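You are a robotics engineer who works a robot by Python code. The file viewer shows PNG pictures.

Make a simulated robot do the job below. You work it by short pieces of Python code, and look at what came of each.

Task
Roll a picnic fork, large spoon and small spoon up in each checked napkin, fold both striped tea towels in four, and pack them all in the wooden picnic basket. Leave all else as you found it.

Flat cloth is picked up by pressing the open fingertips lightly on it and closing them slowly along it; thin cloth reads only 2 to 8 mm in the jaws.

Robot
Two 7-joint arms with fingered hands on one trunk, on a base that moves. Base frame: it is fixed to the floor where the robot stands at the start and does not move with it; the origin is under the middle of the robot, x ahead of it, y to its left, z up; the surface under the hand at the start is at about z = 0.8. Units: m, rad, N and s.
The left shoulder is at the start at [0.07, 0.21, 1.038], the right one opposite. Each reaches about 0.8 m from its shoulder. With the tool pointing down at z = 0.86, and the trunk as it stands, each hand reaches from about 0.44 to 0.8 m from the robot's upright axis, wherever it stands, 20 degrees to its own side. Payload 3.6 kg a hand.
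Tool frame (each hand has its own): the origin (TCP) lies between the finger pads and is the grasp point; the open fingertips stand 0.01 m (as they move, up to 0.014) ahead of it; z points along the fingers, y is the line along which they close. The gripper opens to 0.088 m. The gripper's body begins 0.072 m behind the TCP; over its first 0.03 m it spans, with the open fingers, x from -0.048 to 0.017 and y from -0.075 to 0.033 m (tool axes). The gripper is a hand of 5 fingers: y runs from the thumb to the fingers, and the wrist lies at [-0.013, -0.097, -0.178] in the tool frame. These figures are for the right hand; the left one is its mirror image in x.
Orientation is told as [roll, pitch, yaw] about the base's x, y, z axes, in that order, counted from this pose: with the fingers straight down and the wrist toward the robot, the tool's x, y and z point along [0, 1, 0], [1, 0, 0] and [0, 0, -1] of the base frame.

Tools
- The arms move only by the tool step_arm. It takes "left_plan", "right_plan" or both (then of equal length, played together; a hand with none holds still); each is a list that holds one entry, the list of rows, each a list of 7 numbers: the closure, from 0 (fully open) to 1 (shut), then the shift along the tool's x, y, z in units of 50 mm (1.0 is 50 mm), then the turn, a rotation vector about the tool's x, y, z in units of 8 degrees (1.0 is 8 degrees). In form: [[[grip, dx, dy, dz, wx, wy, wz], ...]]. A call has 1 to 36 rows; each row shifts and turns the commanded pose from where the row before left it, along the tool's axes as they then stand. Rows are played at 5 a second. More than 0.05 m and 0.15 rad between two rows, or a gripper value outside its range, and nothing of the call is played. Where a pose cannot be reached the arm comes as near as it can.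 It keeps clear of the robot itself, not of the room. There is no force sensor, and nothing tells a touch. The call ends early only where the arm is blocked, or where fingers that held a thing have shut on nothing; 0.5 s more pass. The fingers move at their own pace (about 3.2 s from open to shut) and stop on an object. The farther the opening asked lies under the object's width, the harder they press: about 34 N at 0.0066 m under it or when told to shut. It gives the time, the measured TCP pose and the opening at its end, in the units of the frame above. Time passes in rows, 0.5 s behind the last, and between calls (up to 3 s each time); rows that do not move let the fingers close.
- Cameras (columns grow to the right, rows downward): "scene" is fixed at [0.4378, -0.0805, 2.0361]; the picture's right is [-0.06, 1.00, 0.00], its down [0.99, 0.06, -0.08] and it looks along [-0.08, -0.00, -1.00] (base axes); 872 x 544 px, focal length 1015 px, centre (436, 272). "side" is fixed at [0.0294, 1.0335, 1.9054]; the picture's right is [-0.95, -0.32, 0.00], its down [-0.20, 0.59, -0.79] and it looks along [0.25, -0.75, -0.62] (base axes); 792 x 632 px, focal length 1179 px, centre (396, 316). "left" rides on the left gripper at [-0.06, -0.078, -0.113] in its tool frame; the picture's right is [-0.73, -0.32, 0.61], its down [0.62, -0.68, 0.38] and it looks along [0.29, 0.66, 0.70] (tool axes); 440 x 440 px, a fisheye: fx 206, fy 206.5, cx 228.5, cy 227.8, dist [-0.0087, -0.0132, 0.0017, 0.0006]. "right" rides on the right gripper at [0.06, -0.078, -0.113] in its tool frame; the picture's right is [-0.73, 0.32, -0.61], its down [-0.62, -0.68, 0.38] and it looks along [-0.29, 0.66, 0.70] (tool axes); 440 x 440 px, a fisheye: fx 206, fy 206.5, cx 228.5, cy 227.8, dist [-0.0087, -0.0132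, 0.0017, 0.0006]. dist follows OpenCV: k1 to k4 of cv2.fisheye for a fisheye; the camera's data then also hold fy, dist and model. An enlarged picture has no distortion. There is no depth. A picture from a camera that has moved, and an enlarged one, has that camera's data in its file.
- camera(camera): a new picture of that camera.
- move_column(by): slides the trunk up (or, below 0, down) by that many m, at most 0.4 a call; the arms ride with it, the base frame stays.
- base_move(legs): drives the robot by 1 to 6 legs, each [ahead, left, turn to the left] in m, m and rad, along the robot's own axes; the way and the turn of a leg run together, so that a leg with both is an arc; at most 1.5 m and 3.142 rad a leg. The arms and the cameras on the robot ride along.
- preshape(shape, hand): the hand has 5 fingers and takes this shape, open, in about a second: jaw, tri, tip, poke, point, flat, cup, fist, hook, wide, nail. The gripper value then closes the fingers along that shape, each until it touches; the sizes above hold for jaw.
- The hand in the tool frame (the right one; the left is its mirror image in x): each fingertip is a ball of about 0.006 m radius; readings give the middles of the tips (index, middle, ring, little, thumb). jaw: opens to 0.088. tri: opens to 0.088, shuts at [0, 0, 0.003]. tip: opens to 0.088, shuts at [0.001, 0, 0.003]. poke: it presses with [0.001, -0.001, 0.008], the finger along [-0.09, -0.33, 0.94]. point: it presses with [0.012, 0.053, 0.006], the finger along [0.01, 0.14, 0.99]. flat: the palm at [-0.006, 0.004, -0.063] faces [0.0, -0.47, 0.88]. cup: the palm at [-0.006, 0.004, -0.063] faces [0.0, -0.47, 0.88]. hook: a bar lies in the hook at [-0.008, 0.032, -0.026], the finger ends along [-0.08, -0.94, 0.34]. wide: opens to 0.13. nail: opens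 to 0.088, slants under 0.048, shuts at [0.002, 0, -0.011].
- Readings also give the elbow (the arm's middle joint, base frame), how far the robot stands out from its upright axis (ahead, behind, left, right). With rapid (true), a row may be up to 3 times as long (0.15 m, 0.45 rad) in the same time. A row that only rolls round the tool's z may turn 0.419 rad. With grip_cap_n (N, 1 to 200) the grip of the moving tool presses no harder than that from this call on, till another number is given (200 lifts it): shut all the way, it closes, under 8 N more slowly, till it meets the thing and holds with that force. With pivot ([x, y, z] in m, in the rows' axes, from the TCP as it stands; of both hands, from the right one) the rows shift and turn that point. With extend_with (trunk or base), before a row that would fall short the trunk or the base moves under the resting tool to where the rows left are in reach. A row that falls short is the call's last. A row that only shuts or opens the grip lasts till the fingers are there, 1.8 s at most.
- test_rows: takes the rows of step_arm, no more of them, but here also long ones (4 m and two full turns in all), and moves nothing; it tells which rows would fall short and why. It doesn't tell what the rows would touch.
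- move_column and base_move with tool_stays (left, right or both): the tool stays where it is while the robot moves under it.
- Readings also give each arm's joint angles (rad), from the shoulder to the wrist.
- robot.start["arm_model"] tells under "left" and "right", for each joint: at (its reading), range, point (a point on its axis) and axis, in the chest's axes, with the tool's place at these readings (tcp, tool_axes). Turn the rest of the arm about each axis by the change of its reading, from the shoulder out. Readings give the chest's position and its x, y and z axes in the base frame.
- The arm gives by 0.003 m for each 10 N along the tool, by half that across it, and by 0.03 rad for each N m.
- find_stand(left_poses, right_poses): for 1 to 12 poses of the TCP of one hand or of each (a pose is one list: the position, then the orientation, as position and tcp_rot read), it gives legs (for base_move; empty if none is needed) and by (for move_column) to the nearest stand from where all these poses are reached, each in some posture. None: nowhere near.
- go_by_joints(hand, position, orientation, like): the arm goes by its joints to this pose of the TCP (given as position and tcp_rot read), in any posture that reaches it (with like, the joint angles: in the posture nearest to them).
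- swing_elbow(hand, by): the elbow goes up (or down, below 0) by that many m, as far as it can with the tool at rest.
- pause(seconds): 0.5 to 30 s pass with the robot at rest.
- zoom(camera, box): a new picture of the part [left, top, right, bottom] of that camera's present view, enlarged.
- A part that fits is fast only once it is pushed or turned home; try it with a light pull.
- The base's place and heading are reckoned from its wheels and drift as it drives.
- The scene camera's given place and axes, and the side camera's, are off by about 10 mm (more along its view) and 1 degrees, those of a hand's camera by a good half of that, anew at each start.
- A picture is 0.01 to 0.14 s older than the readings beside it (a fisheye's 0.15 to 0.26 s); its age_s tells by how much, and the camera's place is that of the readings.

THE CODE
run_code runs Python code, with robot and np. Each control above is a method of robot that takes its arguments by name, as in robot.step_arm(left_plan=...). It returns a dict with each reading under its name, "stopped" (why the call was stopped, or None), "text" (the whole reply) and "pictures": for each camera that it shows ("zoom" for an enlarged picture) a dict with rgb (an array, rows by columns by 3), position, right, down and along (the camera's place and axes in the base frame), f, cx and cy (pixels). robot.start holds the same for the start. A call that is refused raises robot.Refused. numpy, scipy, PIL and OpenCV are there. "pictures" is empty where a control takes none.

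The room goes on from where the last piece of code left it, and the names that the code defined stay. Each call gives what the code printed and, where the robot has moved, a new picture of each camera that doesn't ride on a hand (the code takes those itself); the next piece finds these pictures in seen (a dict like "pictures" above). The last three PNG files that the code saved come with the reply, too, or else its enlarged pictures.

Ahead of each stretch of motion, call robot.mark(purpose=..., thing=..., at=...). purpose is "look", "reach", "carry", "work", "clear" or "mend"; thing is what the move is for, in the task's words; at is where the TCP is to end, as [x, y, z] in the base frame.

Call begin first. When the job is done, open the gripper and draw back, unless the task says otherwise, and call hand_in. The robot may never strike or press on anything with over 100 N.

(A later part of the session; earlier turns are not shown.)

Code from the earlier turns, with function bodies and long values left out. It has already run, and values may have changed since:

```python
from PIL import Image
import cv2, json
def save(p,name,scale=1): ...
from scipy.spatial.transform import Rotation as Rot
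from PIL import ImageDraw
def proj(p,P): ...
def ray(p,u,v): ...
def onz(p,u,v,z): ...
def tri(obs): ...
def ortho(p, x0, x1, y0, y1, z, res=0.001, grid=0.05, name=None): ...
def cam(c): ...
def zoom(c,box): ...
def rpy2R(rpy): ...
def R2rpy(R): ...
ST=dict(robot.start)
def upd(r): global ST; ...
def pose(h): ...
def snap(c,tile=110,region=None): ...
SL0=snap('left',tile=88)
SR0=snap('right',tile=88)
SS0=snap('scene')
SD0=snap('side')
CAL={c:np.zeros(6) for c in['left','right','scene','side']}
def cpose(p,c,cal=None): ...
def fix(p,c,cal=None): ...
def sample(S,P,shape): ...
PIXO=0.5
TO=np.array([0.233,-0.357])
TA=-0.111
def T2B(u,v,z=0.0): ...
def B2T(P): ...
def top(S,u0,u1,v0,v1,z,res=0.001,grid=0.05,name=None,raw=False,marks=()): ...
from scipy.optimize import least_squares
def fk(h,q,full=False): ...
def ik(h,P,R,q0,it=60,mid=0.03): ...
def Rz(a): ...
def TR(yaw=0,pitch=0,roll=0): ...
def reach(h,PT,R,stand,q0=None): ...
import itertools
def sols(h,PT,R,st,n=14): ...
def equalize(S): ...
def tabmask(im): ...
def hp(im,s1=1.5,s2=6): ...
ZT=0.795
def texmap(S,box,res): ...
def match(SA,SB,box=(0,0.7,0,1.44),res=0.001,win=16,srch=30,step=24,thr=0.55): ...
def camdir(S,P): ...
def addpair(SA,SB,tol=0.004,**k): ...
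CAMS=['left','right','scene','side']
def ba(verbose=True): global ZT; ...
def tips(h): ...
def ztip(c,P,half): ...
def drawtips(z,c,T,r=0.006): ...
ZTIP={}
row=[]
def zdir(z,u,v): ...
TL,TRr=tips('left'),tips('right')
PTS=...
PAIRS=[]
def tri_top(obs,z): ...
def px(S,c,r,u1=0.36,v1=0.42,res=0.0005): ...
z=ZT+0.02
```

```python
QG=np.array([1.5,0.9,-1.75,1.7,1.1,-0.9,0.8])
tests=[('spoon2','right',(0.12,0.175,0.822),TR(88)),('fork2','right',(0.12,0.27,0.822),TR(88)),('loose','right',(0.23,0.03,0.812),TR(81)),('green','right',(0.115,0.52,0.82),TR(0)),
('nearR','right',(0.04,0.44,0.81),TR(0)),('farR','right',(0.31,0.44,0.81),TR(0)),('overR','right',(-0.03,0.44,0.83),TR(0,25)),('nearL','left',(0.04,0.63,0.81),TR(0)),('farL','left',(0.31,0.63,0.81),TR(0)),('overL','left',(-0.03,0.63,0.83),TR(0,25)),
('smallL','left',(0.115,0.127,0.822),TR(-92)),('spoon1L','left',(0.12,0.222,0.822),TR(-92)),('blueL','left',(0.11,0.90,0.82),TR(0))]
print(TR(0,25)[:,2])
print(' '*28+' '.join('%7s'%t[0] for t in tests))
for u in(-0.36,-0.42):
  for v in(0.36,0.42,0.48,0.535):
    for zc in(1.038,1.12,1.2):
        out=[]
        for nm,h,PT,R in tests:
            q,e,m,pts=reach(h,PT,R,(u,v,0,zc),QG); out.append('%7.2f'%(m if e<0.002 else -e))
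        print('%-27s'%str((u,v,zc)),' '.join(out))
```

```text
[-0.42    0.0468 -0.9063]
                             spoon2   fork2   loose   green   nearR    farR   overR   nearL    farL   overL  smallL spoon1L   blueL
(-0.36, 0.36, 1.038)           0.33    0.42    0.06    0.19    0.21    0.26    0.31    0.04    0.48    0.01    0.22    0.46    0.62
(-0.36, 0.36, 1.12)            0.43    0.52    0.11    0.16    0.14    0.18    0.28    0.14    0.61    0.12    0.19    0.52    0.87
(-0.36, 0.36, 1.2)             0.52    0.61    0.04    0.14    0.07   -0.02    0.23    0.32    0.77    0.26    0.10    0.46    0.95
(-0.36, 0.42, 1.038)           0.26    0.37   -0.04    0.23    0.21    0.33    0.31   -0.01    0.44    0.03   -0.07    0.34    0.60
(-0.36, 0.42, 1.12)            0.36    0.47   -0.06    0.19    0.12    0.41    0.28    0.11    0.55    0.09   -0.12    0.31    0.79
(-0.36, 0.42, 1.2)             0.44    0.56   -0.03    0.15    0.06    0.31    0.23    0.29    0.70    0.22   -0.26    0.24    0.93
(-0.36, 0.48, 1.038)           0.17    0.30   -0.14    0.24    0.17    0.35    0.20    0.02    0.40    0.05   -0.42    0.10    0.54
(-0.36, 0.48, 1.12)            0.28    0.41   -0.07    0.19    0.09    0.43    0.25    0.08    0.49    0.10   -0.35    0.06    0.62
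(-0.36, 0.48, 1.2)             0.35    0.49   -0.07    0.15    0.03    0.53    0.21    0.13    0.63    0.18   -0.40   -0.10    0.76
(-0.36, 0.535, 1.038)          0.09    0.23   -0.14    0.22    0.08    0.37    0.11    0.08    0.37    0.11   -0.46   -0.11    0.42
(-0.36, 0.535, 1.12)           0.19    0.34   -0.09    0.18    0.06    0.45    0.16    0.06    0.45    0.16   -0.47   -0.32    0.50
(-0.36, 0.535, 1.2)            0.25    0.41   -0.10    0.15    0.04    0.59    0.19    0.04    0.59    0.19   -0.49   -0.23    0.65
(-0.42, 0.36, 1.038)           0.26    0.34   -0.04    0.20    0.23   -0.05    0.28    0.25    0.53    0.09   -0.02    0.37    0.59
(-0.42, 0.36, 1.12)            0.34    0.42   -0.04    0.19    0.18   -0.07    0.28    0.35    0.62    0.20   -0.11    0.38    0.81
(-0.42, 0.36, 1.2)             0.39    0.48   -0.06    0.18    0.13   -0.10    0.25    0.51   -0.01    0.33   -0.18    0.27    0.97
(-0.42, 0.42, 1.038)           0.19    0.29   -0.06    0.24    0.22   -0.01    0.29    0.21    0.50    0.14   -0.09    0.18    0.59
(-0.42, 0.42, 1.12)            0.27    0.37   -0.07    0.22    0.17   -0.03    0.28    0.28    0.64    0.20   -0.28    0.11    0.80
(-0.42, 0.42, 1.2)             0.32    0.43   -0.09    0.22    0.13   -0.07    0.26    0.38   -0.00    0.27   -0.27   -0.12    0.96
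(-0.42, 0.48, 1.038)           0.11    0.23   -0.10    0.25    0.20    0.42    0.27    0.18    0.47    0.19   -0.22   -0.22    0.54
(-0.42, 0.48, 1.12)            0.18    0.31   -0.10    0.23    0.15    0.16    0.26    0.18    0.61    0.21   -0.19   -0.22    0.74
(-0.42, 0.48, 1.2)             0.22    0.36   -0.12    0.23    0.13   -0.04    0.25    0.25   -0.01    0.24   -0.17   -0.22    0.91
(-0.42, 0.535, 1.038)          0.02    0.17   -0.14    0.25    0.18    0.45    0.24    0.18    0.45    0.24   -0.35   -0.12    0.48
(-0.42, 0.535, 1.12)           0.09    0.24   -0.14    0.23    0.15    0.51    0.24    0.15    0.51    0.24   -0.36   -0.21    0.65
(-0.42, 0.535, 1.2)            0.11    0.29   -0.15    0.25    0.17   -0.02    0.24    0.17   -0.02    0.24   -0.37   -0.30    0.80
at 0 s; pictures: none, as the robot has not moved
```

```python
TO0,TA0=TO.copy(),TA
def tcam(S,p=None):
    "picture with its calibrated pose told in table coordinates"
    q=fix(S['full'] if p is None else p,S['cam']); to,ta=S.get('T',(TO0,TA0)); Rm=Rz(-ta)
    q['position']=Rm@(q['position']-np.r_[to,0])
    for k in('right','down','along'): q[k]=Rm@q[k]
    return q
def sample(S,P,shape):
    out=np.zeros(shape+(3,),np.uint8); best=np.zeros(shape)
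    for p in [S['full']]+S['tiles']:
        uv=proj(tcam(S,p),P).reshape(shape+(2,)).astype(np.float32); H,W=p['rgb'].shape[:2]
        ok=(uv[...,0]>1)&(uv[...,0]<W-2)&(uv[...,1]>1)&(uv[...,1]<H-2)&(p['f']>best)
        if not ok.any(): continue
        im=cv2.remap(np.asarray(p['rgb']).astype(np.uint8),uv[...,0]-PIXO,uv[...,1]-PIXO,cv2.INTER_LINEAR)
        ok&=im.max(-1)>3
        out[ok]=im[ok]; best[ok]=p['f']
    return out
def top(S,u0,u1,v0,v1,z,res=0.001,grid=0.05,name=None,raw=False,marks=()):
    us=u1-np.arange(int(round((u1-u0)/res)))*res; vs=v1-np.arange(int(round((v1-v0)/res)))*res
    U,V=np.meshgrid(us,vs,indexing='ij')
    im=sample(S,np.stack([U.ravel(),V.ravel(),np.full(U.size,z)],-1),U.shape)
    if raw: return im
    I=Image.fromarray(im); d=ImageDraw.Draw(I)
    if grid:
        for x in np.arange(np.ceil(u0/grid-1e-6)*grid,u1,grid):
            r=(u1-x)/res; d.text((2,r-5),'%.2f'%x,fill=(255,255,0),stroke_width=1,stroke_fill=(0,0,0))
            for y in np.arange(np.ceil(v0/grid-1e-6)*grid,v1,grid):
                c=(v1-y)/res; d.line([c-3,r,c+3,r],fill=(255,0,255)); d.line([c,r-3,c,r+3],fill=(255,0,255))
        for y in np.arange(np.ceil(v0/grid-1e-6)*grid,v1,grid):
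            d.text(((v1-y)/res-12,2),'%.2f'%y,fill=(255,255,0),stroke_width=1,stroke_fill=(0,0,0))
    for m in marks:
        r=(u1-m[0])/res; c=(v1-m[1])/res; d.ellipse([c-4,r-4,c+4,r+4],outline=(0,255,255),width=2)
    if name: I.save(name)
    return I
def tri_top(obs,z):
    A=np.zeros((3,3)); b=np.zeros(3); L=[]
    for S,u,v in obs:
        o=tcam(S)['position']; D=np.array([u,v,z])-o; D/=np.linalg.norm(D); M=np.eye(3)-np.outer(D,D); A+=M; b+=M@o; L.append((o,D))
    X=np.linalg.solve(A,b); return X,np.array([np.linalg.norm(np.cross(D,X-o)) for o,D in L]).round(4)
def camdirT(S,uv):
    q=tcam(S); d=(np.c_[uv,np.full(len(uv),ZT)]-q['position'])@np.stack([q['right'],q['down'],q['along']],1); return d/np.linalg.norm(d,axis=1,keepdims=True)
def addpair(SA,SB,tol=0.002,add=True,**k):
    m=match(SA,SB,**k)
    if len(m)<4: print(SA['cam'],SB['cam'],'few',len(m)); return
    H,inl=cv2.estimateAffine2D(m[:,:2].astype(np.float32)*1000,m[:,2:4].astype(np.float32)*1000,ransacReprojThreshold=tol*1000)
    m=m[inl.ravel()>0]
    print(SA['cam'],SB['cam'],len(inl),len(m),'shift',(m[:,2:4]-m[:,:2]).mean(0),'sd',(m[:,2:4]-m[:,:2]).std(0),'score',m[:,4].mean().round(2))
    if add: PAIRS.append((SA,SB,camdirT(SA,m[:,:2]),camdirT(SB,m[:,2:4])))
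    return m
def look(c,box=None,z=None,tile=100,pts=None):
    "picture + enlargements covering the table region box=(u0,u1,v0,v1) or the points pts"
    S=snap(c,tile=None); S['T']=(TO.copy(),TA) if c in('left','right') else (TO0,TA0)
    if box is None and pts is None: return S
    if pts is None:
        U,V=np.meshgrid(np.linspace(box[0],box[1],25),np.linspace(box[2],box[3],25)); zs=[ZT] if z is None else np.atleast_1d(z)
        pts=np.vstack([np.stack([U.ravel(),V.ravel(),np.full(U.size,k)],-1) for k in zs])
    uv=proj(tcam(S),pts); H,W=S['full']['rgb'].shape[:2]
    ok=(uv[:,0]>0)&(uv[:,0]<W)&(uv[:,1]>0)&(uv[:,1]<H)
    if c in('left','right'): ok&=np.hypot(uv[:,0]-228,uv[:,1]-228)<226; tw=th=tile
    else: tw,th=tile*2.9,tile*2.9*H/W
    uv=uv[ok]
    if not len(uv): return S
    (u0,v0),(u1,v1)=uv.min(0),uv.max(0); nu=max(1,int(np.ceil((u1-u0)/tw-0.1))); nv=max(1,int(np.ceil((v1-v0)/th-0.1)))
    for i in range(nu):
        for j in range(nv):
            b=[u0+(u1-u0)*i/nu,v0+(v1-v0)*j/nv,u0+(u1-u0)*(i+1)/nu,v0+(v1-v0)*(j+1)/nv]
            if not((uv[:,0]>=b[0])&(uv[:,0]<=b[2])&(uv[:,1]>=b[1])&(uv[:,1]<=b[3])).any(): continue
            b=[int(max(0,b[0]-4)),int(max(0,b[1]-4)),int(min(W,b[2]+4)),int(min(H,b[3]+4))]
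            try: zz=zoom(c,b); zz['box']=b; S['tiles'].append(zz)
            except robot.Refused as e: print('ref',b,e)
    return equalize(S)
def view(S,at,span,size=600,name=None,marks=(),up=(0,0,1),gain=1.0):
    "upright pinhole view from the snap's camera at the table point at; span = width seen there"
    o=tcam(S)['position']; a=np.asarray(at,float)-o; dist=np.linalg.norm(a); a/=dist
    r=np.cross(a,up); r/=np.linalg.norm(r); d=np.cross(a,r)
    W,H=(size,size) if np.isscalar(size) else size; f=W*dist/span
    X,Y=np.meshgrid(np.arange(W)+.5-W/2,np.arange(H)+.5-H/2)
    im=sample(S,o+(X.ravel()[:,None]*r+Y.ravel()[:,None]*d)/f+a,X.shape)
    if gain!=1: im=np.clip(im*gain,0,255).astype(np.uint8)
    q=dict(position=o,right=r,down=d,along=a,f=f,cx=W/2,cy=H/2,rgb=im)
    I=Image.fromarray(im); dr=ImageDraw.Draw(I)
    for k,m in enumerate(marks):
        p=proj(q,m)[0]; dr.ellipse([p[0]-3,p[1]-3,p[0]+3,p[1]+3],outline=(0,255,255),width=2); dr.text((p[0]+5,p[1]-5),str(k),fill=(0,255,255))
    q['img']=I
    if name: I.save(name)
    return q
def hcat(ims,name=None):
    ims=[np.asarray(i['img'] if isinstance(i,dict) else i) for i in ims]; H=max(i.shape[0] for i in ims)
    I=Image.fromarray(np.hstack([np.pad(i,((0,H-i.shape[0]),(0,4),(0,0))) for i in ims]))
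    if name: I.save(name)
    return I
hcat([top(SL0,-0.03,0.38,0.35,1.08,ZT,res=0.0008),top(SS0,-0.03,0.38,0.35,0.85,ZT,res=0.0008)],'a.png')
# heights of the checks of the green napkin from the two views
def checks(S,box,res=0.0005):
    im=top(S,*box,ZT,res=res,raw=True).astype(np.float32); g=cv2.GaussianBlur(np.log(im[...,0]+5),(0,0),0.003/res); g=g-cv2.GaussianBlur(g,(0,0),0.012/res)
    mn=cv2.erode(g,np.ones((21,21))); r,c=np.nonzero((g==mn)&(g<-0.25)&((im[...,1]>im[...,0]*1.4)|(im[...,2]>im[...,0]*1.5)))
    return np.c_[box[1]-r*res,box[3]-c*res]
bx=(0.0,0.35,0.36,0.85); ca,cb=checks(SS0,bx),checks(SL0,bx); hs=[]
for p in ca:
    d=np.linalg.norm(cb-p,axis=1); j=d.argmin()
    if d[j]<0.009:
        X,e=tri_top([(SS0,*p),(SL0,*cb[j])],ZT)
        if e.max()<0.001: hs.append(X)
hs=np.array(hs); I=top(SS0,*bx,ZT,res=0.0006,grid=None); d=ImageDraw.Draw(I)
for X in hs: d.text(((bx[3]-X[1])/0.0006-4,(bx[1]-X[0])/0.0006-5),'%d'%round((X[2]-ZT)*1000),fill=(255,255,0),stroke_width=1,stroke_fill=(0,0,0))
I.save('b.png')
```

```text
at 0 s; pictures: a.png, b.png
```

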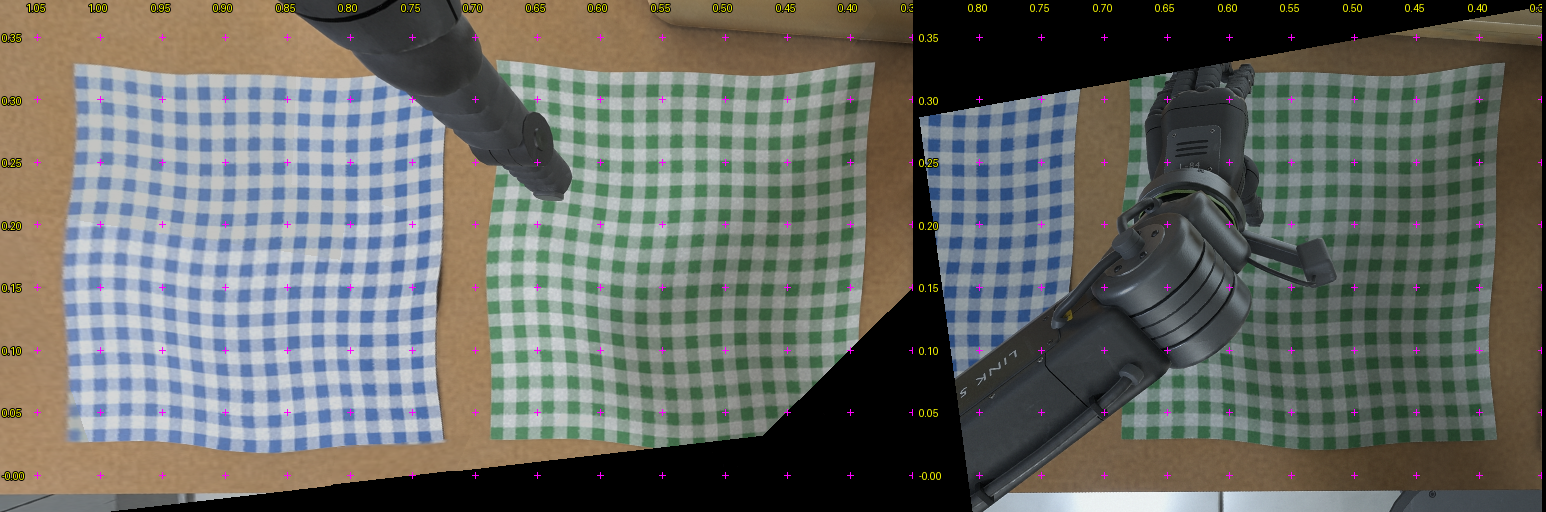

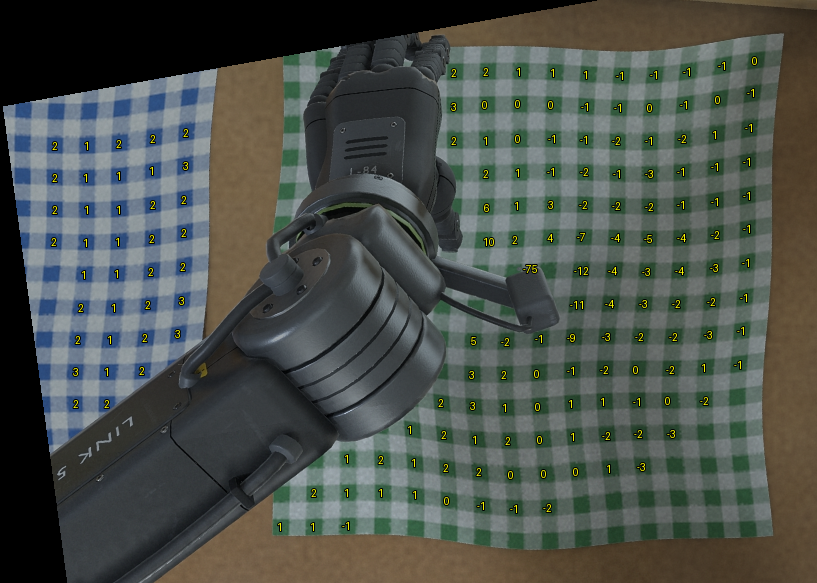

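```python
from scipy.spatial.transform import Slerp
def TRt(yaw=0,pitch=0,roll=0): return rpy2R(np.radians([roll,pitch,yaw]))   # in table axes
def toB(P,R): return T2B(*P),Rz(TA)@R
def toT(P,R): return B2T(P),Rz(-TA)@R
def meas(h): return toT(*pose(h))
CMD={h:pose(h) for h in('left','right')}; GRIP={'left':0.0,'right':0.0}
def sync(*hs):
    for h in hs or('left','right'): CMD[h]=pose(h)
def cur(h): return toT(*CMD[h])
def G(w): return float(np.clip(1-w/0.088,0,1))
def ang(Ra,Rb): return np.linalg.norm(Rot.from_matrix(Ra.T@Rb).as_rotvec())
def path(h,wps,v=0.04,w=0.125,blend=0.04,a=0.014,vend=0.004,start=None,n=None,gv=0.07):
    """wps: list of (P,R,grip[,speed]) in table coords (None = as before). Smooth rows through them."""
    P0,R0=cur(h) if start is None else start[:2]; g0=GRIP[h] if start is None else start[2]
    K=[(np.array(P0,float),R0,g0,v)]
    for x in wps: K.append((K[-1][0] if x[0] is None else np.array(x[0],float),K[-1][1] if x[1] is None else x[1],K[-1][2] if len(x)<3 or x[2] is None else x[2],x[3] if len(x)>3 else v))
    L=[max(np.linalg.norm(K[i+1][0]-K[i][0]),ang(K[i][1],K[i+1][1])*v/w,abs(K[i+1][2]-K[i][2])*K[i+1][3]/gv,1e-4) for i in range(len(K)-1)]
    s=np.r_[0,np.cumsum(L)]; sl=Slerp(s,Rot.from_matrix([k[1] for k in K])); PP=np.array([k[0] for k in K])
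    def lin(t): return np.array([np.interp(t,s,PP[:,j]) for j in range(3)])
    def pos(t):
        for i in range(1,len(K)-1):
            b=min(blend,L[i-1]/2,L[i]/2)
            if abs(t-s[i])<b:
                x=(t-s[i]+b)/(2*b); return (1-x)**2*lin(s[i]-b)+2*x*(1-x)*PP[i]+x*x*lin(s[i]+b)
        return lin(t)
    ss=np.linspace(0,s[-1],400); ds=ss[1]; vm=np.array([K[min(np.searchsorted(s,t,side='right'),len(K)-1)][3] for t in ss]); vm[0]=min(vm[0],0.008); vm[-1]=min(vm[-1],vend)
    for i in range(1,400): vm[i]=min(vm[i],np.sqrt(vm[i-1]**2+2*a*ds))
    for i in range(398,-1,-1): vm[i]=min(vm[i],np.sqrt(vm[i+1]**2+2*a*ds))
    T=np.r_[0,np.cumsum(2*ds/(vm[1:]+vm[:-1]))]; N=max(int(np.ceil(T[-1])),n or 1)
    out=[]
    for t in np.interp(np.linspace(0,T[-1],N+1)[1:],T,ss):
        t=min(t,s[-1]); out.append((pos(t),sl(t).as_matrix(),float(np.interp(t,s,[k[2] for k in K]))))
    return out
def hold(h,n,g=None,start=None):
    P,R=cur(h) if start is None else start[:2]; g0=GRIP[h] if start is None else start[2]
    return [(P,R,g0 if g is None else g)]*n
def ramp(h,n,g,start=None):
    P,R=cur(h) if start is None else start[:2]; g0=GRIP[h] if start is None else start[2]
    return [(P,R,float(x)) for x in np.linspace(g0,g,n+1)[1:]]
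def torows(h,poses):
    P,R=cur(h); rows=[]
    for Pn,Rn,g in poses:
        rows.append([float(np.clip(g,0,1))]+[float(x) for x in R.T@(Pn-P)/0.05]+[float(x) for x in np.degrees(Rot.from_matrix(R.T@Rn).as_rotvec())/8]); P,R=Pn,Rn
    return rows
def padd(pl):
    n=max(len(p) for p in pl.values()); return {h:list(p)+[p[-1]]*(n-len(p)) for h,p in pl.items()},n
def report(hs=('left','right')):
    for h in hs:
        P,R=meas(h); C,RC=cur(h)
        print(h,'at',P,'rpy',np.degrees(R2rpy(R)).round(1),'off(mm)',((P-C)*1000).round(1),'ang %.3f'%ang(R,RC),'w',ST[h+'_width'],'q',np.round(ST[h+'_joint angles'],2))
TIPLOG=[]
def test(**pl):
    pl,n=padd(pl); k=max(1,int(np.ceil(n/36))); idx=list(range(n-1,-1,-k))[::-1]
    r=robot.test_rows(**{h+'_plan':[torows(h,[p[i] for i in idx])] for h,p in pl.items()}); print('test n=%d:'%n,r['text'][:700]); return r
def play(cap=None,quiet=False,**pl):
    pl,n=padd(pl); k=int(np.ceil(n/36)); cuts=np.linspace(0,n,k+1).round().astype(int)
    for i in range(k):
        seg={h:p[cuts[i]:cuts[i+1]] for h,p in pl.items()}; kw={h+'_plan':[torows(h,p)] for h,p in seg.items()}
        if cap is not None: kw['grip_cap_n']=cap
        r=upd(robot.step_arm(**kw))
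        for h,p in seg.items(): CMD[h]=toB(*p[-1][:2]); GRIP[h]=p[-1][2]; TIPLOG.append((h,ST[h+'_shape'],GRIP[h],ST[h+'_width'],ST[h+'_fingertips']))
        global LAST; LAST=r
        if r['stopped'] or 'short' in r['text']:
            print('STOPPED/SHORT:',r['stopped'],r['text'][:900]); report(pl.keys()); raise RuntimeError('stopped')
    if not quiet: report(pl.keys())
    return r
def mark(purpose,thing,P): robot.mark(purpose=purpose,thing=thing,at=[round(float(x),3) for x in T2B(*P)])
def basepose():
    x,y,t=ST['robot x, y, heading']; p=B2T([x,y,0]); return np.array([p[0],p[1],t-TA])
def leg_to(u,v,hd=0.0):
    b=basepose(); d=Rz(-b[2])[:2,:2]@(np.array([u,v])-b[:2]); return [float(d[0]),float(d[1]),float(hd-b[2])]
mark('reach','large spoon',(0.105,0.222,0.822))
lg=leg_to(-0.365,0.32); print(lg)
r=upd(robot.base_move(legs=[lg])); print(r['text']); print(list(r['pictures'].keys()))
r=upd(robot.move_column(by=0.08)); sync(); report(); print(basepose(),ST['chest position'])
```

```text
[-0.09400823619575535, 0.001568509512813625, -0.11]
time_s: 1.8
left_position: [0.4667, 0.1086, 0.9716]
left_tcp_rot: [0.002, 0.003, -0.11]
left_width: 0.0876
left_shape: jaw
left_fingertips: [[-0.0045, 0.0492, 0.0018], [0.0087, 0.0505, 0.0033], [0.0226, 0.0507, 0.0002], [0.0359, 0.048, -0.016], [0.0001, -0.0499, 0.0005]]
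left_joint angles: [2.149, 0.794, -1.932, 1.904, 1.381, -1.203, 1.155]
left_elbow: [0.222, 0.385, 1.158]
right_position: [0.3274, -0.3758, 1.0051]
right_tcp_rot: [0.002, 0.003, -0.112]
right_width: 0.0876
right_shape: jaw
right_fingertips: [[0.0046, 0.049, 0.002], [-0.0088, 0.0497, 0.0027], [-0.0236, 0.0501, 0.0003], [-0.0363, 0.0484, -0.0158], [0.0011, -0.0502, 0.0009]]
right_joint angles: [0.047, 2.288, 0.031, 2.08, 1.887, -0.74, 0.613]
right_elbow: [-0.053, -0.44, 1.242]
trunk travel left (down, up): [-0.574, 0.366]
robot x, y, heading: [-0.0929, 0.0036, -0.113]
stands out: [0.61, 0.27, 0.48, 0.52]
chest position: [-0.0906, 0.0069, 1.0383]
chest axes: [[0.994, -0.1096, -0.0029], [0.1096, 0.994, 0.0004], [0.0028, -0.0007, 1.0]]
[]
left at [0.1799 0.489  1.0509] rpy [0.1 0.1 0.1] off(mm) [0. 0. 0.] ang 0.000 w 0.0876 q [ 2.15  0.8  -1.93  1.91  1.38 -1.2   1.16]
right at [ 0.0955 -0.0086  1.0845] rpy [0.1 0.1 0.1] off(mm) [0. 0. 0.] ang 0.000 w 0.0876 q [ 0.05  2.29  0.03  2.08  1.89 -0.74  0.61]
[-0.3638  0.3223 -0.002 ] [-0.0912, 0.0069, 1.1179]
at 3 s; pictures: scene, side
```

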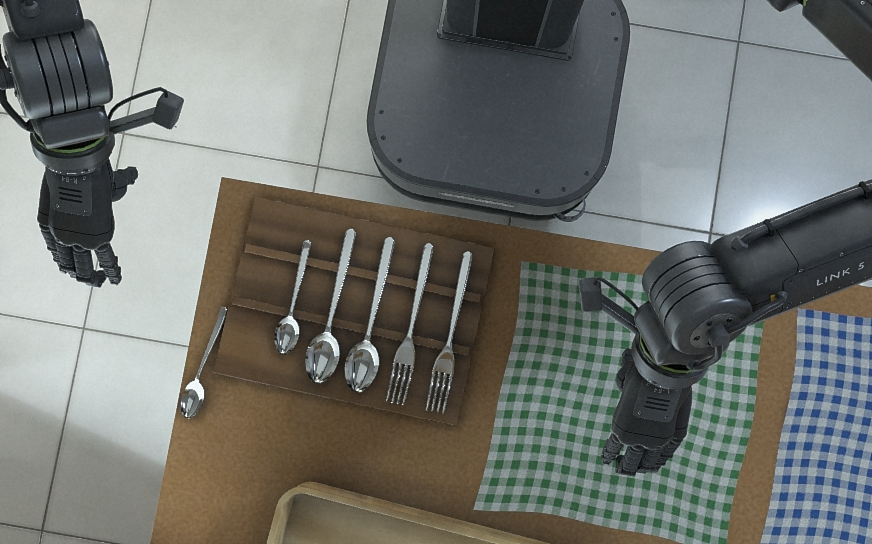

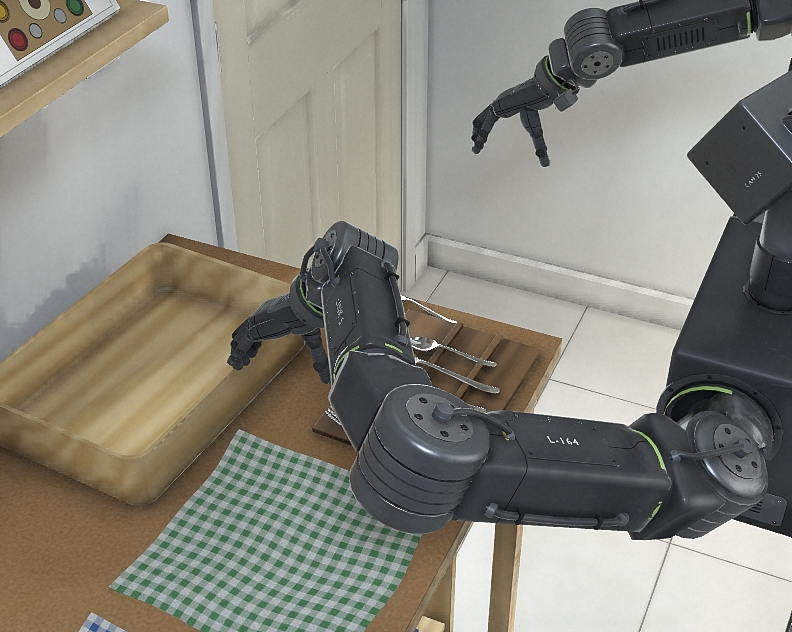

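```python
STANDS=[np.r_[TO0,TA0],np.r_[TO,TA]]
def getT(S): 
    s=STANDS[S.get('stand',0)] if S['cam'] in('left','right') else STANDS[0]
    return s[:2],s[2]
def tcam(S,p=None):
    q=fix(S['full'] if p is None else p,S['cam']); to,ta=getT(S); Rm=Rz(-ta)
    q['position']=Rm@(q['position']-np.r_[to,0])
    for k in('right','down','along'): q[k]=Rm@q[k]
    return q
_snap=snap
def snap(c,tile=110,region=None):
    S=_snap(c,tile,region); S['stand']=len(STANDS)-1; return S
def match(SA,SB,box=(0,0.7,0,1.44),res=0.001,win=16,srch=30,step=24,thr=0.55):
    for S in (SA,SB):
        key=(box,res,ZT,tuple(tcam(S)['position'].round(5)))
        if S.get('texkey')!=key: S['tex']=texmap(S,box,res); S['texkey']=key
    (a,ma),(b,mb)=SA['tex'],SB['tex']; bp=np.pad(b,srch); out=[]
    for r in range(win,a.shape[0]-win,step):
        for c in range(win,a.shape[1]-win,step):
            if ma[r-win:r+win+1,c-win:c+win+1].mean()<0.7 or mb[r-win:r+win+1,c-win:c+win+1].mean()<0.3: continue
            s=cv2.matchTemplate(bp[r-win:r+win+1+2*srch,c-win:c+win+1+2*srch],a[r-win:r+win+1,c-win:c+win+1],cv2.TM_CCOEFF_NORMED)
            s=np.nan_to_num(s); i,j=np.unravel_index(s.argmax(),s.shape)
            if s[i,j]<thr or s[i,j]>0.999 or min(i,j)<1 or max(i,j)>=2*srch: continue
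            di=0.5*(s[i-1,j]-s[i+1,j])/(s[i-1,j]-2*s[i,j]+s[i+1,j]); dj=0.5*(s[i,j-1]-s[i,j+1])/(s[i,j-1]-2*s[i,j]+s[i,j+1])
            out.append((box[1]-r*res,box[3]-c*res,box[1]-(r+i+di-srch)*res,box[3]-(c+j+dj-srch)*res,s[i,j]))
    return np.array(out).reshape(-1,5)
def ba(verbose=True):
    global ZT,TO,TA
    sig=np.r_[[0.004]*3+[0.007]*3,[0.004]*3+[0.007]*3,[0.008,0.008,0.015]+[0.014]*3,[0.008,0.008,0.015]+[0.014]*3]
    snaps=[]
    for A,B,_,_ in PAIRS:
        for S in (A,B):
            if S['cam'] in('left','right') and not any(S is s for s in snaps): snaps.append(S)
    idx={id(S):i for i,S in enumerate(snaps)}; ns=len(STANDS)-1; k0=25+3*ns
    x0=np.r_[np.concatenate([CAL[c] for c in CAMS]),ZT,np.ravel(STANDS[1:]),np.zeros(6*len(snaps))]
    def cp(S,x):
        i=CAMS.index(S['cam']); o,Rc=cpose(S['full'],S['cam'],x[6*i:6*i+6]); st=STANDS[0]
        if id(S) in idx:
            d=x[k0+6*idx[id(S)]:k0+6+6*idx[id(S)]]; o=o+d[:3]; Rc=Rot.from_rotvec(d[3:]).as_matrix()@Rc
            k=S.get('stand',0)
            if k: st=x[22+3*k:25+3*k]
        Rm=Rz(-st[2]); return Rm@(o-np.r_[st[:2],0]),Rm@Rc
    def res(x,parts=False):
        r=[]; cache={}
        for A,B,da,db in PAIRS:
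            P=[]
            for S,d in((A,da),(B,db)):
                if id(S) not in cache: cache[id(S)]=cp(S,x)
                o,Rc=cache[id(S)]; D=d@Rc.T; P.append(o+D*((x[24]-o[2])/D[:,2])[:,None])
            r.append((P[0]-P[1])[:,:2].ravel()/(0.0003*max(1,np.sqrt(len(da)/20))))
        for S,d,P,s in PTS:
            i=CAMS.index(S['cam']); o,Rc=cpose(S['full'],S['cam'],x[6*i:6*i+6]); r.append(np.cross(Rc@d,P-o)/s)
        if parts: return r
        r.append(x[:24]/sig); r.append([(x[24]-ZPRIOR[0])/ZPRIOR[1]]); r.append((x[25:k0]-x0[25:k0])/0.03)
        for S in snaps: r.append(x[k0+6*idx[id(S)]:k0+6+6*idx[id(S)]]/np.array([0.0007]*3+[0.002]*3))
        return np.concatenate(r)
    s=least_squares(res,x0,x_scale=0.01,loss='soft_l1',max_nfev=25)
    cov=np.linalg.inv(s.jac.T@s.jac); sd=np.sqrt(np.diag(cov))
    for i,c in enumerate(CAMS):
        CAL[c]=s.x[6*i:6*i+6].copy()
        if verbose: print(c,(CAL[c]*1000).round(1),'sd',(sd[6*i:6*i+6]*1000).round(1))
    for k in range(1,ns+1): STANDS[k]=s.x[22+3*k:25+3*k].copy()
    TO=STANDS[-1][:2].copy(); TA=float(STANDS[-1][2])
    ZT=float(s.x[24]); print('ZT %.4f sd %.4f'%(ZT,sd[24]),'stand',STANDS[-1])
    if verbose: print('rms',[round(float(np.sqrt(np.mean(r**2))),1) for r in res(s.x,True)])
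ZPRIOR=(0.798,0.02)
SL1=look('left',(0,0.7,0,1.44),tile=100); SR1=look('right',(0,0.7,0,0.8),tile=100); SS1=look('scene',(0,0.4,0,0.85)); SD1=look('side',(0,0.7,0,0.8))
for A,B in[(SL1,SL0),(SL1,SS1),(SL1,SD1),(SR1,SR0),(SR1,SS1),(SR1,SD1),(SS1,SD1)]: addpair(A,B,srch=15)
ba()
r=upd(robot.preshape(shape='tri',hand='left')); print(ST['left_fingertips'],ST['left_width'])
p=path('left',[((0.108,0.2225,0.875),TRt(-91.5),G(0.030))]); test(left=p)
```

```text
left left 148 147 shift [ 0.0006 -0.001 ] sd [0.0004 0.0007] score 0.84
left scene 76 75 shift [0.0005 0.0003] sd [0.0003 0.0008] score 0.81
left side 51 51 shift [ 0.0002 -0.0004] sd [0.0002 0.0007] score 0.84
right right 186 180 shift [ 0.0009 -0.    ] sd [0.0003 0.0005] score 0.79
right scene 79 75 shift [0.0007 0.0006] sd [0.0002 0.0004] score 0.81
right side 52 47 shift [0.0006 0.0004] sd [0.0001 0.0004] score 0.78
scene side 26 20 shift [-0.  0.] sd [0.0001 0.0001] score 0.79
left [ 5.1  1.9  1.3 -2.9 -3.2 -6.6] sd [0.8 0.7 1.2 1.9 1.8 2.1]
right [ 1.5  3.3  1.   4.4 -2.9  1.9] sd [0.8 0.8 1.3 2.  1.7 2.1]
scene [10.4  5.5  7.8 12.2 -1.5 -8.9] sd [1.6 2.8 2.7 2.2 1.  2.3]
side [-1.5 -1.3 -5.9  8.   3.8  5.7] sd [3.  0.9 4.2 0.3 1.8 1.4]
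ZT 0.8028 sd 0.0015 stand [ 0.2325 -0.3568 -0.1112]
rms [0.5, 0.3, 0.3, 0.4, 0.2, 0.3, 0.2, 0.2, 0.3, 0.3, 0.5, 0.3, 0.4, 0.9, 0.7, 0.1, 0.4, 1.2, 0.5, 0.2, 0.8, 0.2, 3.0, 0.2, 0.1]
[[-0.0067, 0.0486, 0.0019], [0.0066, 0.0493, 0.0026], [0.0216, -0.0061, -0.0435], [0.0307, -0.0069, -0.0475], [0.0001, -0.0499, 0.0005]] 0.0862
test n=15: every row is in reach
left fingertips at the last pose, as now bent (base frame): [[0.35, -0.195, 0.875], [0.364, -0.198, 0.874], [0.386, -0.145, 0.921], [0.396, -0.144, 0.924], [0.371, -0.098, 0.876]]
at 4 s; pictures: scene, side, 117_zoom.png, 118_zoom.png, 119_zoom.png
```

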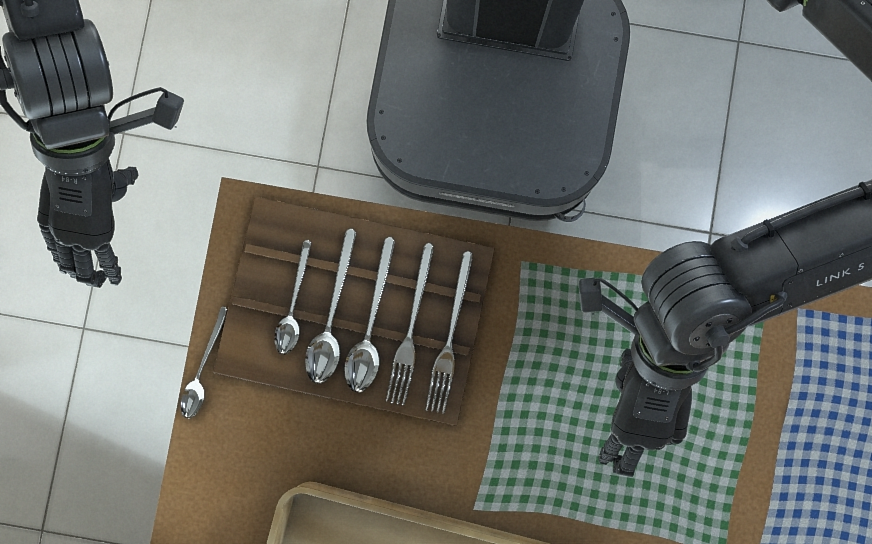

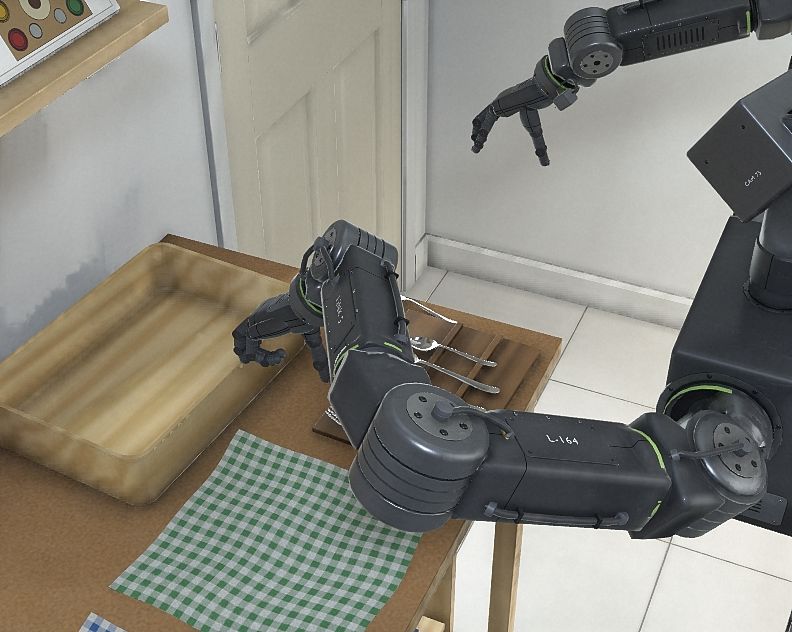

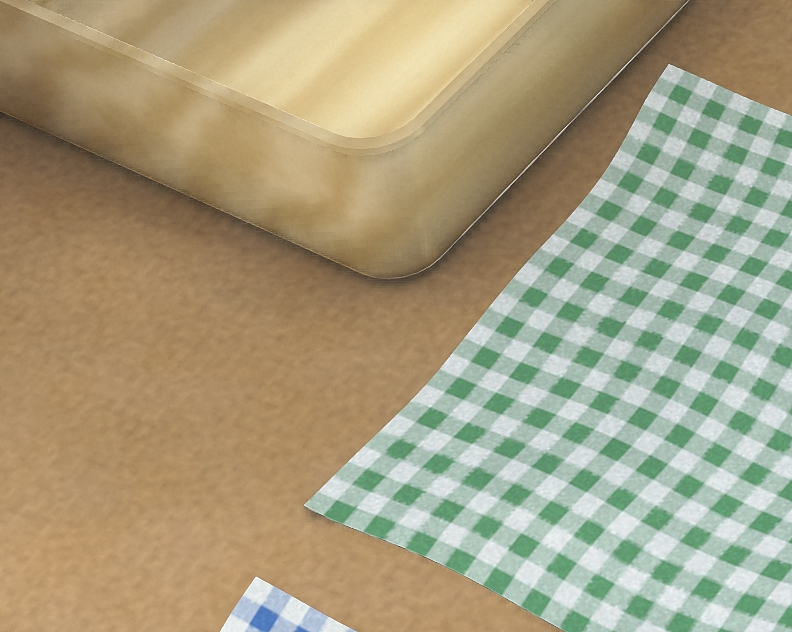

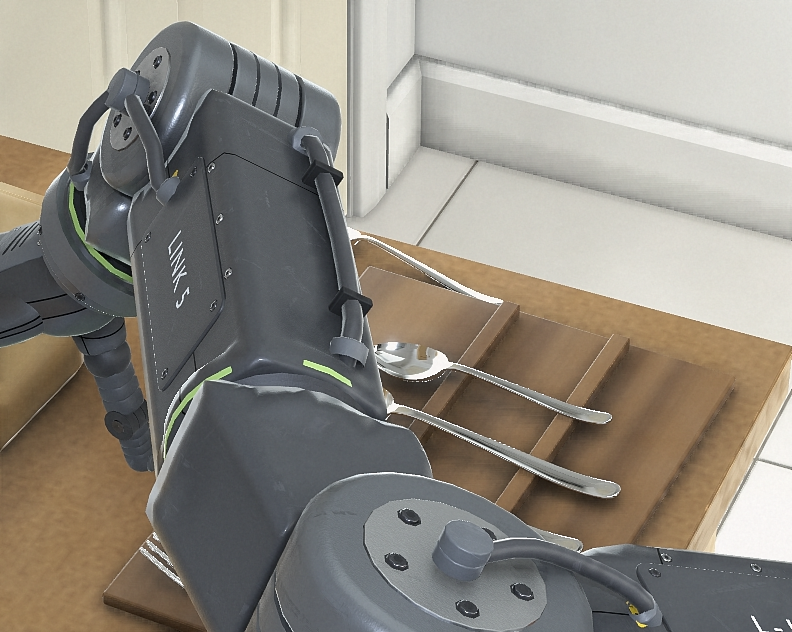

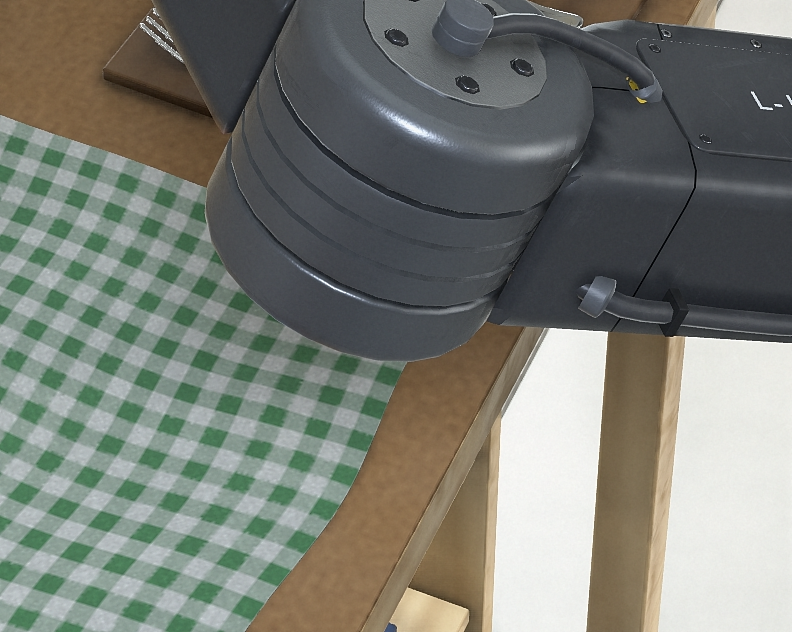

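```python
mark('reach','large spoon',(0.112,0.2225,0.8215))
play(left=path('left',[((0.112,0.2225,0.862),TRt(-91.5),G(0.028))]),cap=12)
print(ST['left_fingertips'])
SL2=look('left',(0,0.45,0,0.6),tile=100)
for A,B in[(SL2,SS1),(SL2,SR1)]: addpair(A,B,srch=12)
ba()
def tipsT(h):
    P,R=meas(h); return P+np.array(ST[h+'_fingertips'])@R.T
a=view(SL2,(0.112,0.2225,0.835),0.16,marks=list(tipsT('left')[[0,1,4]])+[(0.1146,0.2224,0.8251)])
b=top(SL2,0,0.25,0.1,0.35,0.8245,res=0.0004)
hcat([a,b],'a.png')
```

```text
left at [0.1121 0.2227 0.8637] rpy [ -0.1  -0.2 -91.3] off(mm) [0.1 0.2 1.7] ang 0.005 w 0.0274 q [ 1.54  0.25 -1.76  1.5   1.84 -0.77 -0.48]
[[-0.0068, 0.0201, 0.0031], [0.007, 0.02, 0.0029], [0.021, -0.0064, -0.0476], [0.0302, -0.0074, -0.0522], [0.0002, -0.0198, 0.0038]]
left scene 37 34 shift [ 0.0053 -0.0006] sd [0.0009 0.001 ] score 0.75
left right 39 35 shift [ 0.0053 -0.001 ] sd [0.0009 0.001 ] score 0.78
left [ 4.7  2.5  0.8 -2.8 -3.4 -6.1] sd [0.6 0.6 0.9 1.7 1.5 2. ]
right [ 1.4  3.7  0.3  4.7 -3.   1.8] sd [0.8 0.7 1.2 1.9 1.7 2. ]
scene [10.7  5.2  6.4 12.4 -1.5 -8.9] sd [1.5 2.6 2.6 2.1 1.  2.1]
side [-1.  -1.1 -8.3  8.   3.8  5.6] sd [2.7 0.9 3.9 0.3 1.7 1.3]
ZT 0.8025 sd 0.0013 stand [ 0.2322 -0.3567 -0.111 ]
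rms [0.5, 0.3, 0.3, 0.4, 0.2, 0.3, 0.2, 0.2, 0.3, 0.3, 0.5, 0.3, 0.4, 0.3, 0.3, 1.2, 0.4, 0.3, 0.4, 1.5, 0.5, 0.1, 0.6, 0.2, 3.1, 0.4, 0.3]
at 9 s; pictures: scene, side, a.png
```

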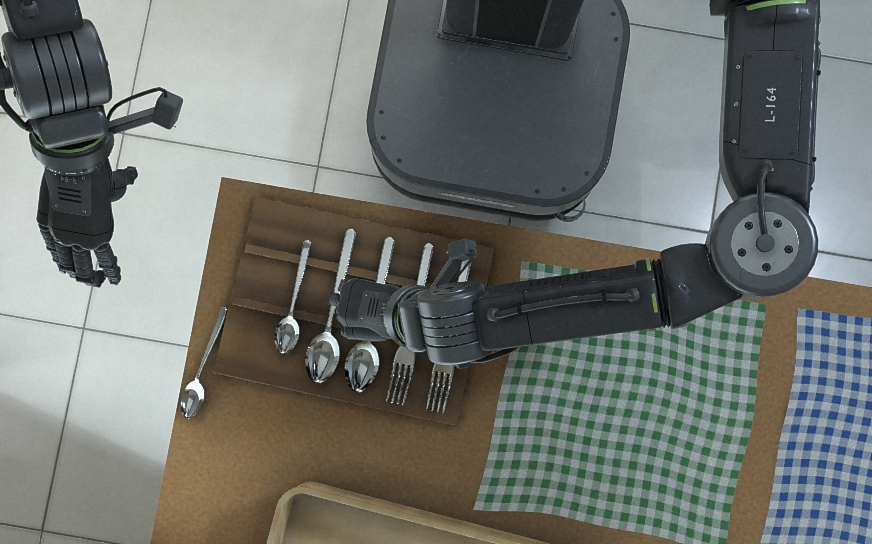

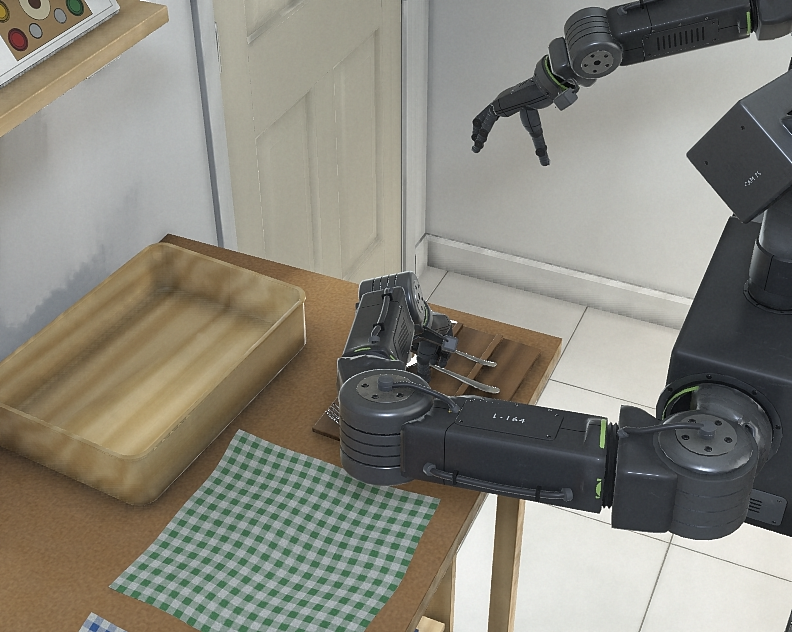

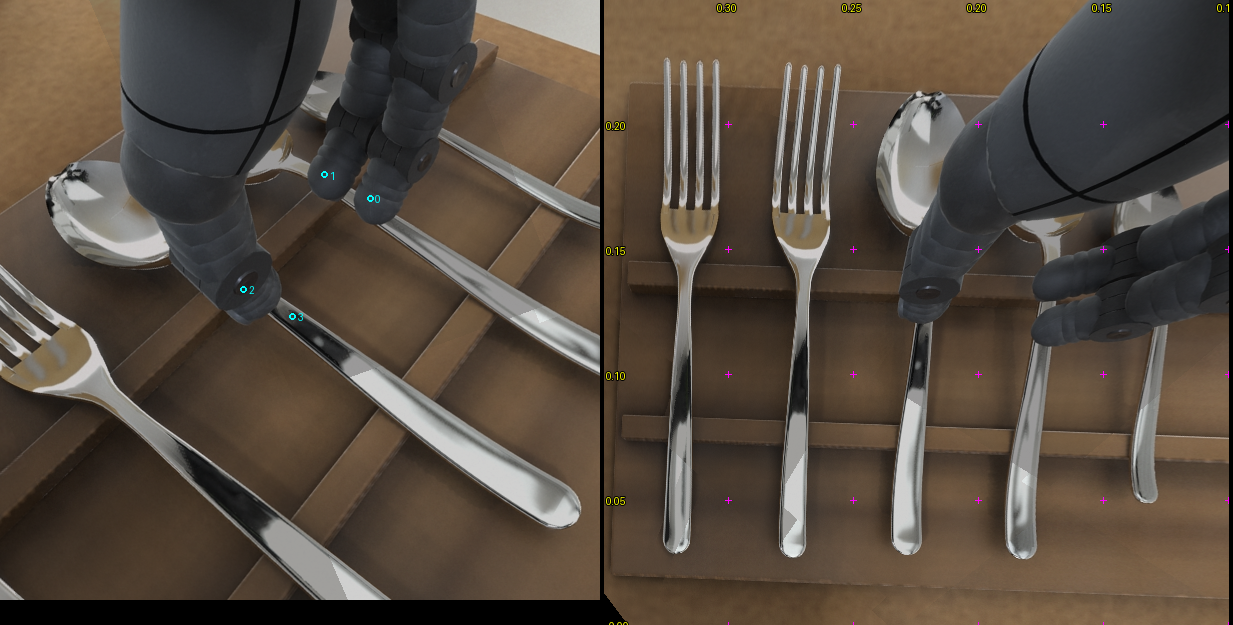

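```python
print(SL2['full']['position'],SL2['full']['age_s'],[ (t['position'].round(4).tolist(),t['age_s']) for t in SL2['tiles'][:2]])
SL2b=look('left',(0,0.45,0,0.6),tile=100); print(SL2b['full']['position'],SL2b['full']['along'],SL2['full']['along'])
m=addpair(SL2b,SS1,srch=12,add=False); 
A=np.c_[np.ones(len(m)),m[:,:2]-m[:,:2].mean(0)]; print(m[:,:2].mean(0),np.linalg.lstsq(A,m[:,2:4]-m[:,:2],rcond=None)[0])
m=addpair(SL2b,SL2,srch=12,add=False)
P,R=pose('left'); Pc=np.array(ST['chest position']); Rc=np.array(ST['chest axes']).T
print(Rc, (R.T@(SL2b['full']['position']-P)), R.T@SL2b['full']['along'])
P0,R0_=SL0['tool']; print(R0_.T@(SL0['full']['position']-P0),R0_.T@SL0['full']['along'])
P0,R0_=SL1['tool']; print(R0_.T@(SL1['full']['position']-P0),R0_.T@SL1['full']['along'])
a=look('scene',(0,0.25,0.1,0.4)); b=look('right',(0,0.25,0.1,0.4),z=[0.82,0.88],tile=60)
T=list(tipsT('left')[[0,1,4]])
hcat([view(a,(0.112,0.2225,0.86),0.2,marks=T,up=(1,0,0)),view(b,(0.112,0.2225,0.86),0.16,marks=T)],'a.png')
```

```text
[ 0.3191 -0.0624  0.9776] 0.201 [([0.3191, -0.0624, 0.9776], 0.201), ([0.3191, -0.0624, 0.9776], 0.201)]
[ 0.3191 -0.0624  0.9776] [ 0.1962 -0.691  -0.6957] [ 0.1962 -0.691  -0.6957]
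left scene 37 34 shift [ 0.0027 -0.0003] sd [0.0008 0.0007] score 0.75
[0.2612 0.2395] [[ 0.0027 -0.0003]
 [ 0.0096 -0.0024]
 [ 0.0003  0.0056]]
left left 55 52 shift [0.     0.0002] sd [0.0003 0.0003] score 0.88
[[ 0.994   0.1095  0.0024]
 [-0.1095  0.994  -0.0015]
 [-0.0025  0.0013  1.    ]] [-0.0607 -0.0778 -0.1141] [0.2883 0.6557 0.6978]
[-0.0594 -0.0783 -0.1141] [0.2907 0.6573 0.6953]
[-0.0593 -0.0782 -0.1142] [0.2899 0.6561 0.6968]
at 9 s; pictures: a.png
```

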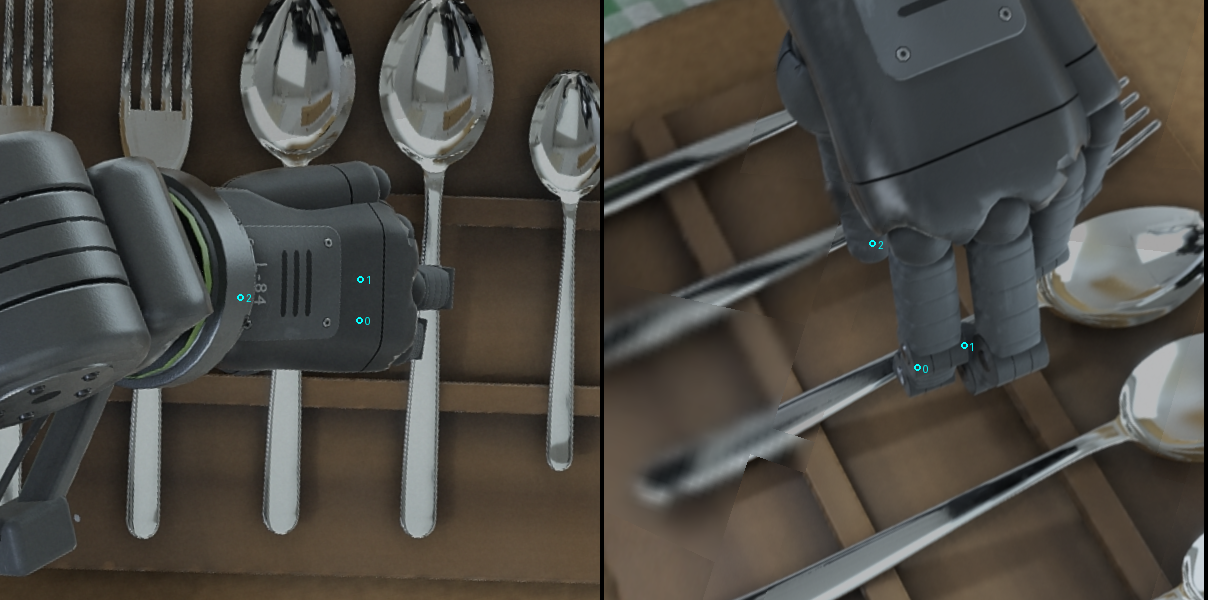

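```python
sync('left')
p=path('left',[((0.113,0.2225,0.8238),TRt(-91.5),G(0.026))],v=0.02)
p+=ramp('left',5,1.0,start=p[-1])+[(p[-1][0],p[-1][1],1.0)]*2
play(left=p,cap=12); print(ST['left_fingertips'])
def handview(h,span=0.14,size=600,off=(0,0,0),tile=110,marks=(),gain=1.0):
    P,R=meas(h); c=P+np.array(off); pts=c+span*0.55*np.array(list(itertools.product(np.linspace(-1,1,5),repeat=3)))*[1,1,0.5]
    S=look(h,pts=pts,tile=tile); return view(S,c,span,size,marks=marks,gain=gain),S
a,S=handview('left'); hcat([a],'a.png')
```

```text
left at [0.1124 0.2226 0.8244] rpy [  0.1   0.1 -91.7] off(mm) [-0.6  0.1  0.6] ang 0.005 w 0.0115 q [ 1.46  0.23 -1.78  1.46  1.8  -0.73 -0.52]
[[-0.0068, 0.0095, 0.0019], [0.0083, 0.0093, 0.0017], [0.0211, -0.0051, -0.0544], [0.0307, -0.0044, -0.0578], [-0.0007, -0.0062, 0.0012]]
at 12 s; pictures: scene, side, a.png
```

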